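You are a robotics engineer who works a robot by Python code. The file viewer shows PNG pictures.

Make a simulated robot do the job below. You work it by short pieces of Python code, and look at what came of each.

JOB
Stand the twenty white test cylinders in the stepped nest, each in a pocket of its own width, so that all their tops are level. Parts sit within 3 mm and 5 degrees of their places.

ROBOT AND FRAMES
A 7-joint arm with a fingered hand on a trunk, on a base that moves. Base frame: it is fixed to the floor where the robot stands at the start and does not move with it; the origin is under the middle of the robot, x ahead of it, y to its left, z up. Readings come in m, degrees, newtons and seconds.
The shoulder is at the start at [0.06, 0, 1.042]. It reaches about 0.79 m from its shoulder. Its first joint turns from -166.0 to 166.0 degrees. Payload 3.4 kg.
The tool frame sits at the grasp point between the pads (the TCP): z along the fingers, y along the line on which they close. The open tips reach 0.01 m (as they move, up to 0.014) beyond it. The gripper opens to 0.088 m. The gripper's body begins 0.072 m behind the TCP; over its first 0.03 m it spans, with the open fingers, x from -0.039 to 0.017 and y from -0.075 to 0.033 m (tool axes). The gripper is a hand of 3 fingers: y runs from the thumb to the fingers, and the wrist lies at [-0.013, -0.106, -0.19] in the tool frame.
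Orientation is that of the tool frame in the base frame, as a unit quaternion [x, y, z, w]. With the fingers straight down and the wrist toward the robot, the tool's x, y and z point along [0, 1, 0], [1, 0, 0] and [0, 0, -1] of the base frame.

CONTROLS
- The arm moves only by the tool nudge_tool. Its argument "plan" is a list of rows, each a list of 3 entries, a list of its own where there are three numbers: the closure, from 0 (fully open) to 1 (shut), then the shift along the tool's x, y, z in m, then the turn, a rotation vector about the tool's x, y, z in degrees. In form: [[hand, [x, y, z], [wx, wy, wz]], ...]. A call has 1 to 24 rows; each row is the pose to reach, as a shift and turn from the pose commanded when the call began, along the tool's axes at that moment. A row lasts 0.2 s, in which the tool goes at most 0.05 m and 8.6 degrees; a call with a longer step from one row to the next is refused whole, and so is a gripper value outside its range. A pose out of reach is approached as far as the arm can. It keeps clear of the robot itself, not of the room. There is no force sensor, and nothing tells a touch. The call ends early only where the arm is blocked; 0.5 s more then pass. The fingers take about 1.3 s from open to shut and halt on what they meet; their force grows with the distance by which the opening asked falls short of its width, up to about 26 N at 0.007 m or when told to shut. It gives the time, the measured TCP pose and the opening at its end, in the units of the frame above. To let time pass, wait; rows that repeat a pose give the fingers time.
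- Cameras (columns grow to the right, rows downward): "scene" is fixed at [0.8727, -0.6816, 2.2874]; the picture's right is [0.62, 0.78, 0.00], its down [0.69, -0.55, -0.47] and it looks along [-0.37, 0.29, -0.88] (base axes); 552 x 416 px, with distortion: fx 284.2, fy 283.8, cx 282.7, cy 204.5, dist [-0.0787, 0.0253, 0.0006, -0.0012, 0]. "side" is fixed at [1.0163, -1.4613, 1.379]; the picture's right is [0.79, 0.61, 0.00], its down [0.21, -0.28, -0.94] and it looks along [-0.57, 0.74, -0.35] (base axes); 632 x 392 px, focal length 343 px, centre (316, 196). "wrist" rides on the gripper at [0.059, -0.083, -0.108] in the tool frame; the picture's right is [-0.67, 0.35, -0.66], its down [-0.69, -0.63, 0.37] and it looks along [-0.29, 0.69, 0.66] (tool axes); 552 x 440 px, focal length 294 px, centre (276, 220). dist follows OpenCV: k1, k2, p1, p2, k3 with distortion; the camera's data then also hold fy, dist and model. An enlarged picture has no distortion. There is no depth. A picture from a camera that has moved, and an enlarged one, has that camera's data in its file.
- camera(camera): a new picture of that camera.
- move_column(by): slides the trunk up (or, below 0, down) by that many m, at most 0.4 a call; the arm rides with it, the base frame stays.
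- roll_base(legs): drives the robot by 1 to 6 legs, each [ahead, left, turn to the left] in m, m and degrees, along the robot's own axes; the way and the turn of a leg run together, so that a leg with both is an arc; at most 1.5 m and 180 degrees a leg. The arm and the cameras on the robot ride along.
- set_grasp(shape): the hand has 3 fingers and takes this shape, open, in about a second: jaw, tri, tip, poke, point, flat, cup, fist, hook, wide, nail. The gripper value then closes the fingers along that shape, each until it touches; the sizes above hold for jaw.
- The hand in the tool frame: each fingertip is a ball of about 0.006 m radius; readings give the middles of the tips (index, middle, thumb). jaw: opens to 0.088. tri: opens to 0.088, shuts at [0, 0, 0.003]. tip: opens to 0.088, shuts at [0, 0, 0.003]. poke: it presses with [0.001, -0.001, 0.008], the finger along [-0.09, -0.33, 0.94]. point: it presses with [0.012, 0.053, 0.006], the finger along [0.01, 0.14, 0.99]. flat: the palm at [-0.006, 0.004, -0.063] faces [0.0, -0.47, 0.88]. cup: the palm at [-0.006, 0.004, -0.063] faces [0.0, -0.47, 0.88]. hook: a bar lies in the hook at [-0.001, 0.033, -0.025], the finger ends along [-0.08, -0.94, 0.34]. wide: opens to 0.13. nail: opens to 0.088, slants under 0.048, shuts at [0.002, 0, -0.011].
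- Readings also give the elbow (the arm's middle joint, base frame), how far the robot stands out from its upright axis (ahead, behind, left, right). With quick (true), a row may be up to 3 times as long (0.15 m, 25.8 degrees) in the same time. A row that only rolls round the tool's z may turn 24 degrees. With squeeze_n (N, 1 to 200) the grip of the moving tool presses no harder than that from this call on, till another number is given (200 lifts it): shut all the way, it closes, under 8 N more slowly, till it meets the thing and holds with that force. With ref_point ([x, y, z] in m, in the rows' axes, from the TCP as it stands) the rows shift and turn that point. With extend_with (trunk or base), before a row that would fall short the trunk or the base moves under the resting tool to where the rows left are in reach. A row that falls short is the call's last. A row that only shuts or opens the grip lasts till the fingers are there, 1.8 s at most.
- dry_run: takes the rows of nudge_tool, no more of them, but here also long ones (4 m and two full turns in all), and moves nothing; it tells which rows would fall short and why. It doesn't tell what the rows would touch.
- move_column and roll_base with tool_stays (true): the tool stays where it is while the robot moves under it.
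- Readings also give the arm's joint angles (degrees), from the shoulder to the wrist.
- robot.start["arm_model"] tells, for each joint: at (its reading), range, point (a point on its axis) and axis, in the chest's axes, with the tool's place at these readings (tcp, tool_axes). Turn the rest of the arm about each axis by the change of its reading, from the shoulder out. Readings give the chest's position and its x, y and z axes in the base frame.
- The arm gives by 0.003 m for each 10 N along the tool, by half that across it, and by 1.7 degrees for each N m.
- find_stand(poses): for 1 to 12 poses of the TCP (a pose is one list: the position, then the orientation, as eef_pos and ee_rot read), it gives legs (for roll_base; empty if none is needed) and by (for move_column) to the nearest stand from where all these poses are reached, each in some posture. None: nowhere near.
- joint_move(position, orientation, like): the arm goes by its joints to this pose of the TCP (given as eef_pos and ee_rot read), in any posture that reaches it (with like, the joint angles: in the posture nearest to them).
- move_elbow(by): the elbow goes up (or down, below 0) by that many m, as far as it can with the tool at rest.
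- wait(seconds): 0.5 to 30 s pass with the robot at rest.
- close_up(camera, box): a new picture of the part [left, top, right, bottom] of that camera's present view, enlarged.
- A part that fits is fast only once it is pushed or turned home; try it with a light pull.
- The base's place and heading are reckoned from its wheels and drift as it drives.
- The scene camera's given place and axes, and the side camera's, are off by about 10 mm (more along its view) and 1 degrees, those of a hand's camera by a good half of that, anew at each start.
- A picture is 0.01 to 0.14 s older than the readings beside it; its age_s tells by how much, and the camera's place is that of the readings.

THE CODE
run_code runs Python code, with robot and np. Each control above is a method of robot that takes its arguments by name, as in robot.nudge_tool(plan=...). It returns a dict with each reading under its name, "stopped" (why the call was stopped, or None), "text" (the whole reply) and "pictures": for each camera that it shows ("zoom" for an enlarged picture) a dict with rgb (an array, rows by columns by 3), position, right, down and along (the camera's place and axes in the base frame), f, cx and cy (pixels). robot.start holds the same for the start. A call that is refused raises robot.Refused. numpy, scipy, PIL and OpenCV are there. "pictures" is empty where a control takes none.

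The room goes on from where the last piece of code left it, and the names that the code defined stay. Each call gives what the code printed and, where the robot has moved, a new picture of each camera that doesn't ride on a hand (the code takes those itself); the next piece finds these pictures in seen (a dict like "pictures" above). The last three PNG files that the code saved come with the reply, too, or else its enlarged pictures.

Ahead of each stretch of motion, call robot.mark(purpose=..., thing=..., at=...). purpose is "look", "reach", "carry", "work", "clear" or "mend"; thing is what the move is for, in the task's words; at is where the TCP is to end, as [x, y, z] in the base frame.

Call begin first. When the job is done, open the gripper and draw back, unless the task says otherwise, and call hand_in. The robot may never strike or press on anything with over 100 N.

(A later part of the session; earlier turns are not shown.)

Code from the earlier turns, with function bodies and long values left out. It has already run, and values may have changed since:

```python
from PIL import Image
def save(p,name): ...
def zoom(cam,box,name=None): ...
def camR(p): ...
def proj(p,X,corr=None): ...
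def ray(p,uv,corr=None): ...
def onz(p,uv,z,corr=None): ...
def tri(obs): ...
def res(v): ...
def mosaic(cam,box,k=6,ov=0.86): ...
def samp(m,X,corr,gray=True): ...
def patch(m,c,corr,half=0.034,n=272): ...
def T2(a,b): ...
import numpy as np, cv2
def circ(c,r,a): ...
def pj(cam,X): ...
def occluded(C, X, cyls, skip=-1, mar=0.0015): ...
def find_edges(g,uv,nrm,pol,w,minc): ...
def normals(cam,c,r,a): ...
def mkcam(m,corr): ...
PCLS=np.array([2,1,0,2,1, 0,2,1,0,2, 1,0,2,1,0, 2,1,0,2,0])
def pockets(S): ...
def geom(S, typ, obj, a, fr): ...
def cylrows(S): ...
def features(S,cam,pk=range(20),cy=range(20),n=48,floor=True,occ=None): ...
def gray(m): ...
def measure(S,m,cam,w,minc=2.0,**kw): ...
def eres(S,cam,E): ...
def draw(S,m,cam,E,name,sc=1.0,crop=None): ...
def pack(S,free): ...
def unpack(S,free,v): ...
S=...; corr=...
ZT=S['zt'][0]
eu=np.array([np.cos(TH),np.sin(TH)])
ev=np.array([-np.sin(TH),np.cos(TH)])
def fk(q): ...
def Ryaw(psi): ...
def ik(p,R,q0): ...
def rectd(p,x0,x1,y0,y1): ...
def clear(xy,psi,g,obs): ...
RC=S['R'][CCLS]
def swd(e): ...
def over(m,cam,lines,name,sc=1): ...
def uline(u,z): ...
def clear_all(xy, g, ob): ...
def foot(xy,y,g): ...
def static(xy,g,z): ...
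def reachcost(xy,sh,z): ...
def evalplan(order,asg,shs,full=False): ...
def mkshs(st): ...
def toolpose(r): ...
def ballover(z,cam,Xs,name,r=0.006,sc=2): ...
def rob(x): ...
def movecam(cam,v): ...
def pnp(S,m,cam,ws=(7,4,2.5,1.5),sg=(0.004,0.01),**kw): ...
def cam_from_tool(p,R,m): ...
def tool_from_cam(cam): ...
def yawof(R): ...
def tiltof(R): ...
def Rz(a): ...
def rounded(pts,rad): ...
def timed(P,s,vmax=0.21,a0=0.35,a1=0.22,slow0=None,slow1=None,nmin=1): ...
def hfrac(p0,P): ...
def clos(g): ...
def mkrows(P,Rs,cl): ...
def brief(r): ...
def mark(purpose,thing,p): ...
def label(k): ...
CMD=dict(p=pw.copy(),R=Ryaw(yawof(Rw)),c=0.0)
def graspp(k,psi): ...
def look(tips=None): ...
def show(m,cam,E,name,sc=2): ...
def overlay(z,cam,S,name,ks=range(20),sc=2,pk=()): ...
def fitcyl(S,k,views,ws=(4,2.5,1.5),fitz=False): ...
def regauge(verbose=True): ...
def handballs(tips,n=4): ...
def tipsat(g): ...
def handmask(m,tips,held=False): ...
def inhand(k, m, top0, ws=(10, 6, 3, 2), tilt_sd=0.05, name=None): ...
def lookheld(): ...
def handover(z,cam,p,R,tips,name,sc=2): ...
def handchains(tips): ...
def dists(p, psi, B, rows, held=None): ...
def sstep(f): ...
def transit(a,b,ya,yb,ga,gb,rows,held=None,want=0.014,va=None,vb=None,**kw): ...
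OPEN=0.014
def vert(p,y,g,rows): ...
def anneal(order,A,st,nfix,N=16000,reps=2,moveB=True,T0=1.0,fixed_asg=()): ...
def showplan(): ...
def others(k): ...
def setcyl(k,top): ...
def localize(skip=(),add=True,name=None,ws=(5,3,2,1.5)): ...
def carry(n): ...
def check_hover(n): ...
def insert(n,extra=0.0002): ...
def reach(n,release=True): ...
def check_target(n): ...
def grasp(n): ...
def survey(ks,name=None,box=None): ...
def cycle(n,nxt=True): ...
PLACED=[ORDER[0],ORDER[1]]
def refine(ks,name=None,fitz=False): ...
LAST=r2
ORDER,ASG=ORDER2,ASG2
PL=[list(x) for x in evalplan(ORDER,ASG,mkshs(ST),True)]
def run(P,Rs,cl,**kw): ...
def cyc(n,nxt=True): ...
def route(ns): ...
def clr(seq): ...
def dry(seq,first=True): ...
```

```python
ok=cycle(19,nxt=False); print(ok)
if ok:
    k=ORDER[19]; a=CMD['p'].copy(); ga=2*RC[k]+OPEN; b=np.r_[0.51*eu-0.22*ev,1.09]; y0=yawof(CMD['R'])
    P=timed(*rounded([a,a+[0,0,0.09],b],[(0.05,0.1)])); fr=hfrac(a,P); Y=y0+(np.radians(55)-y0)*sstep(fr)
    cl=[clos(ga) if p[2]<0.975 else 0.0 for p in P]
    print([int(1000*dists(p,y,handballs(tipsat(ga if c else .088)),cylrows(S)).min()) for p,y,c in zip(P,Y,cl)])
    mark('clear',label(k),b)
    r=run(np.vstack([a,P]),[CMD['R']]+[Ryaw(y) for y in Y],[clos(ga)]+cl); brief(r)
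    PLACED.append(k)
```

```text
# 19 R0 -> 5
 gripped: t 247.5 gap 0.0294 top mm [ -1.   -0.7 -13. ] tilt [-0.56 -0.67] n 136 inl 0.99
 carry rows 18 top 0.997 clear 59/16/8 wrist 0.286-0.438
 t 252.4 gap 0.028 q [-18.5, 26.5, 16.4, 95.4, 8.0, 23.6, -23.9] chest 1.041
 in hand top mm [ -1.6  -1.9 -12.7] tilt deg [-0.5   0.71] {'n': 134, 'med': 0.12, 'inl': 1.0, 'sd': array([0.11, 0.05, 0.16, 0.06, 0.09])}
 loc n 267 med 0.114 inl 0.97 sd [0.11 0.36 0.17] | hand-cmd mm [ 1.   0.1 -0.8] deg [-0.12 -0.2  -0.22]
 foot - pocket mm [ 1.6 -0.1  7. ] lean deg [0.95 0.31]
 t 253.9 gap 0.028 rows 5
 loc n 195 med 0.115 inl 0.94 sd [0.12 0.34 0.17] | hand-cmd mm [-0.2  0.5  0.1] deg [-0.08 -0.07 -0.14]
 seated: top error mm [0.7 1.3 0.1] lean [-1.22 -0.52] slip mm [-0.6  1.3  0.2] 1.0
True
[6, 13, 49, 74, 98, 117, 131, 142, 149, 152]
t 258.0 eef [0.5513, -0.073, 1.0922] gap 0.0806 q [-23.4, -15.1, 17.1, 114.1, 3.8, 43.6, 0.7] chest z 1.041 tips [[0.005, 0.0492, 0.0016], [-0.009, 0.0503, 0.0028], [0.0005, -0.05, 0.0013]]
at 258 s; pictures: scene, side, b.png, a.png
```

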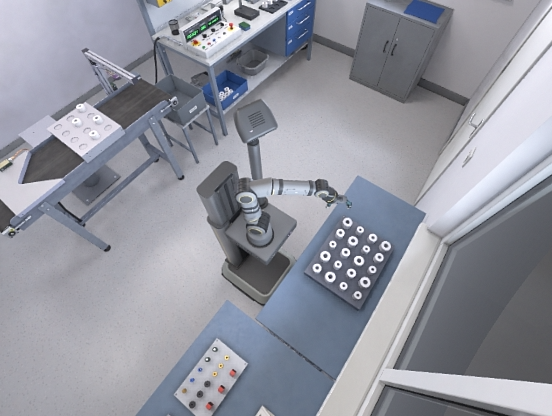

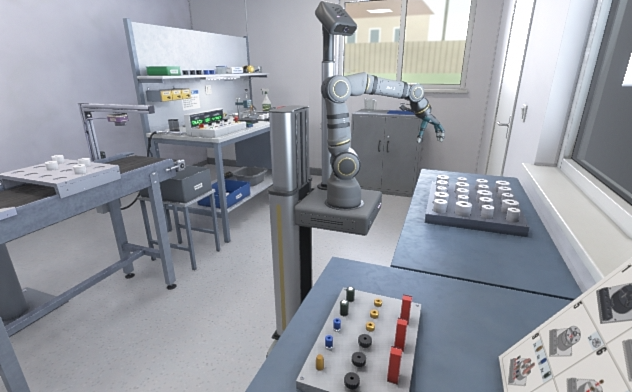

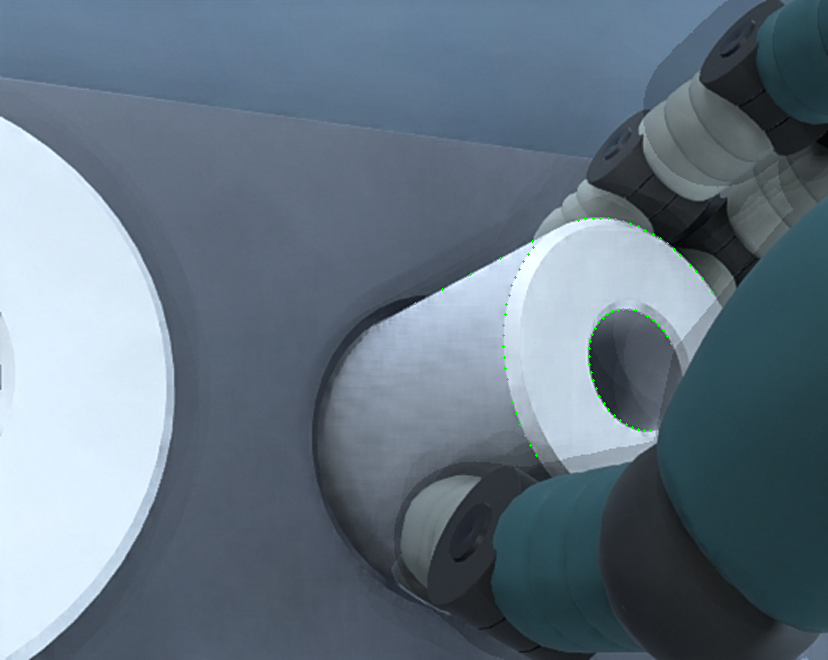

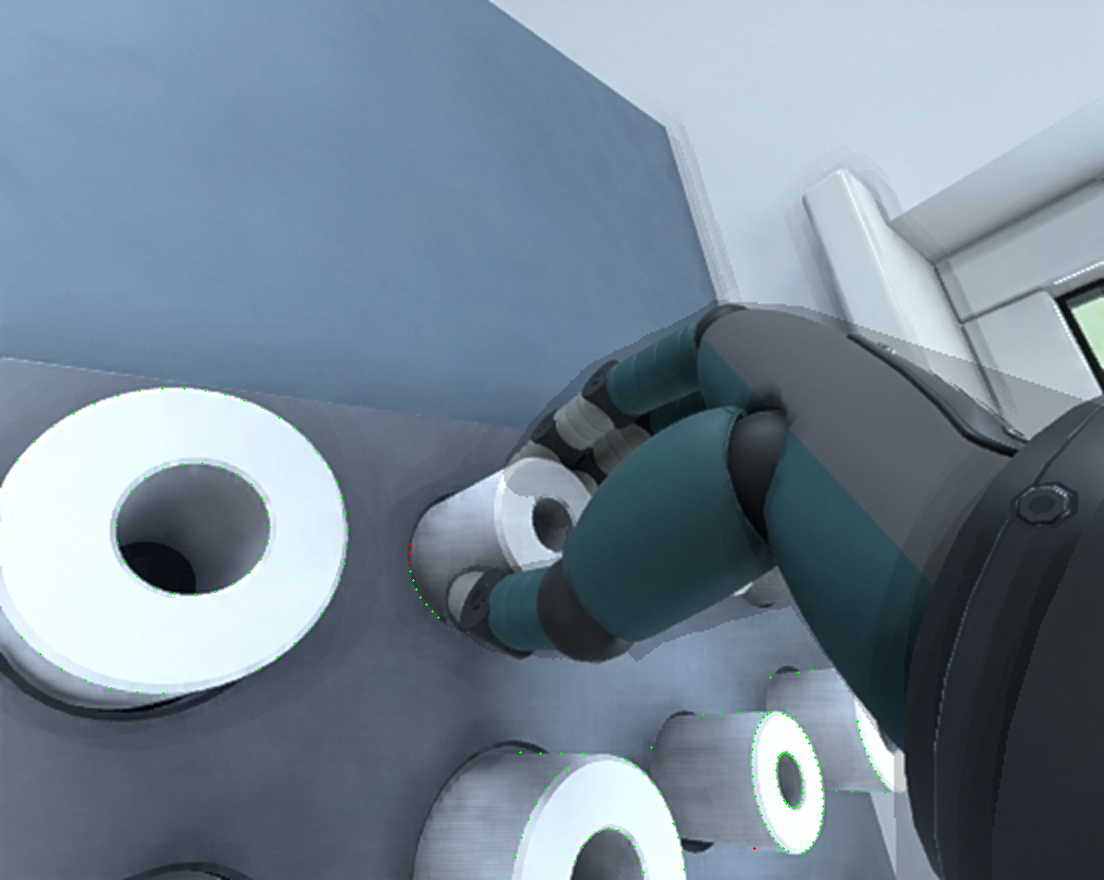

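```python
Ms=mosaic('scene',[298,210,400,315]); Mi=mosaic('side',[418,165,540,240])
views=[(Ms,mkcam(Ms,corr['scene'])),(Mi,mkcam(Mi,corr['side']))]
res_=[]
for k in sorted(range(20),key=lambda k:ASG[k]):
    X,q=fitcyl(S,k,views,ws=(3,2,1.5),fitz=True); e=1000*(X-np.r_[pockets(S)[ASG[k]],ZT]); res_.append(e)
    print('pocket',ASG[k],'D',round(2000*S['pr'][PCLS[ASG[k]]]),'cyl D',round(2000*RC[k]),'off centre %.1f mm, top %.1f mm over nest'%(np.hypot(*e[:2]),e[2]),q)
res_=np.array(res_); print('top spread',res_[:,2].min(),res_[:,2].max(),'max off',np.hypot(res_[:,0],res_[:,1]).max())
Image.fromarray(Ms['rgb'].astype(np.uint8)).resize((Ms['rgb'].shape[1]*3//2,Ms['rgb'].shape[0]*3//2),Image.LANCZOS).save('a.png')
Image.fromarray(Mi['rgb'].astype(np.uint8)).resize((Mi['rgb'].shape[1]*3//2,Mi['rgb'].shape[0]*3//2),Image.LANCZOS).save('b.png')
save(robot.camera(camera='wrist')['pictures']['wrist'],'c.png')
```

```text
pocket 0 D 52 cyl D 50 off centre 0.8 mm, top 35.7 mm over nest [(74, 0.07), (74, 0.14)]
pocket 1 D 45 cyl D 43 off centre 1.1 mm, top 35.6 mm over nest [(78, 0.07), (78, 0.18)]
pocket 2 D 38 cyl D 36 off centre 0.5 mm, top 35.6 mm over nest [(74, 0.07), (71, 0.17)]
pocket 3 D 52 cyl D 50 off centre 1.2 mm, top 35.6 mm over nest [(76, 0.06), (77, 0.2)]
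pocket 4 D 45 cyl D 43 off centre 0.4 mm, top 35.6 mm over nest [(75, 0.06), (75, 0.2)]
pocket 5 D 38 cyl D 36 off centre 0.8 mm, top 35.6 mm over nest [(77, 0.07), (72, 0.11)]
pocket 6 D 52 cyl D 50 off centre 0.9 mm, top 35.6 mm over nest [(74, 0.04), (74, 0.16)]
pocket 7 D 45 cyl D 43 off centre 0.9 mm, top 35.6 mm over nest [(76, 0.05), (76, 0.18)]
pocket 8 D 38 cyl D 36 off centre 0.8 mm, top 35.6 mm over nest [(78, 0.05), (74, 0.18)]
pocket 9 D 52 cyl D 50 off centre 0.8 mm, top 35.6 mm over nest [(79, 0.08), (79, 0.18)]
pocket 10 D 45 cyl D 43 off centre 0.3 mm, top 35.6 mm over nest [(76, 0.07), (71, 0.13)]
pocket 11 D 38 cyl D 36 off centre 1.2 mm, top 35.6 mm over nest [(75, 0.07), (72, 0.14)]
pocket 12 D 52 cyl D 50 off centre 0.9 mm, top 35.6 mm over nest [(79, 0.06), (75, 0.15)]
pocket 13 D 45 cyl D 43 off centre 1.0 mm, top 35.6 mm over nest [(76, 0.06), (73, 0.18)]
pocket 14 D 38 cyl D 36 off centre 1.0 mm, top 35.7 mm over nest [(78, 0.08), (79, 0.18)]
pocket 15 D 52 cyl D 50 off centre 1.0 mm, top 35.6 mm over nest [(76, 0.1), (73, 0.15)]
pocket 16 D 45 cyl D 43 off centre 0.7 mm, top 35.6 mm over nest [(78, 0.08), (74, 0.17)]
pocket 17 D 38 cyl D 36 off centre 0.1 mm, top 35.6 mm over nest [(78, 0.12), (75, 0.16)]
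pocket 18 D 52 cyl D 50 off centre 0.9 mm, top 35.7 mm over nest [(74, 0.09), (73, 0.14)]
pocket 19 D 38 cyl D 36 off centre 0.1 mm, top 35.7 mm over nest [(74, 0.1), (76, 0.17)]
top spread 35.562423625557614 35.71575763438239 max off 1.1977820419288232
at 263 s; pictures: a.png, b.png, c.png
```

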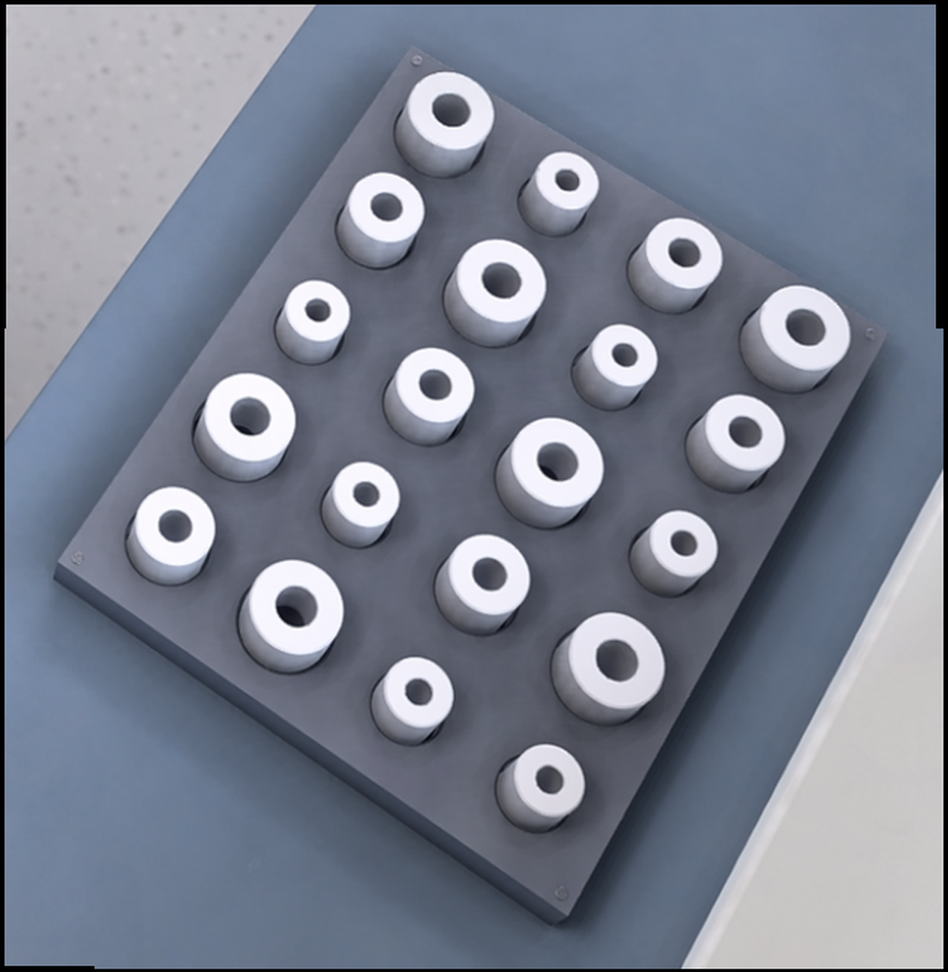

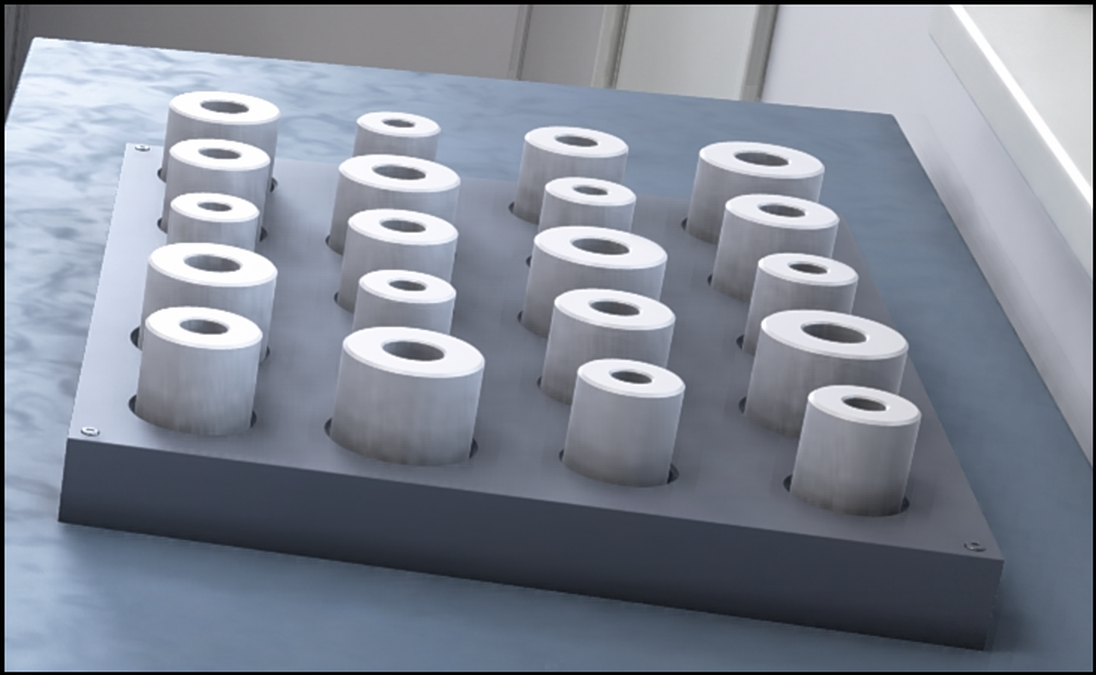

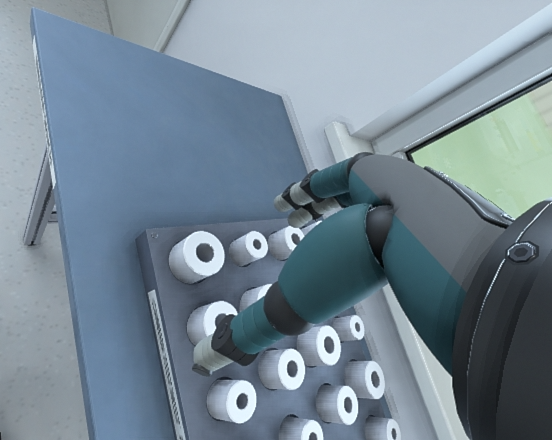

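Request:
hand_in()

```text
Handed in.
```

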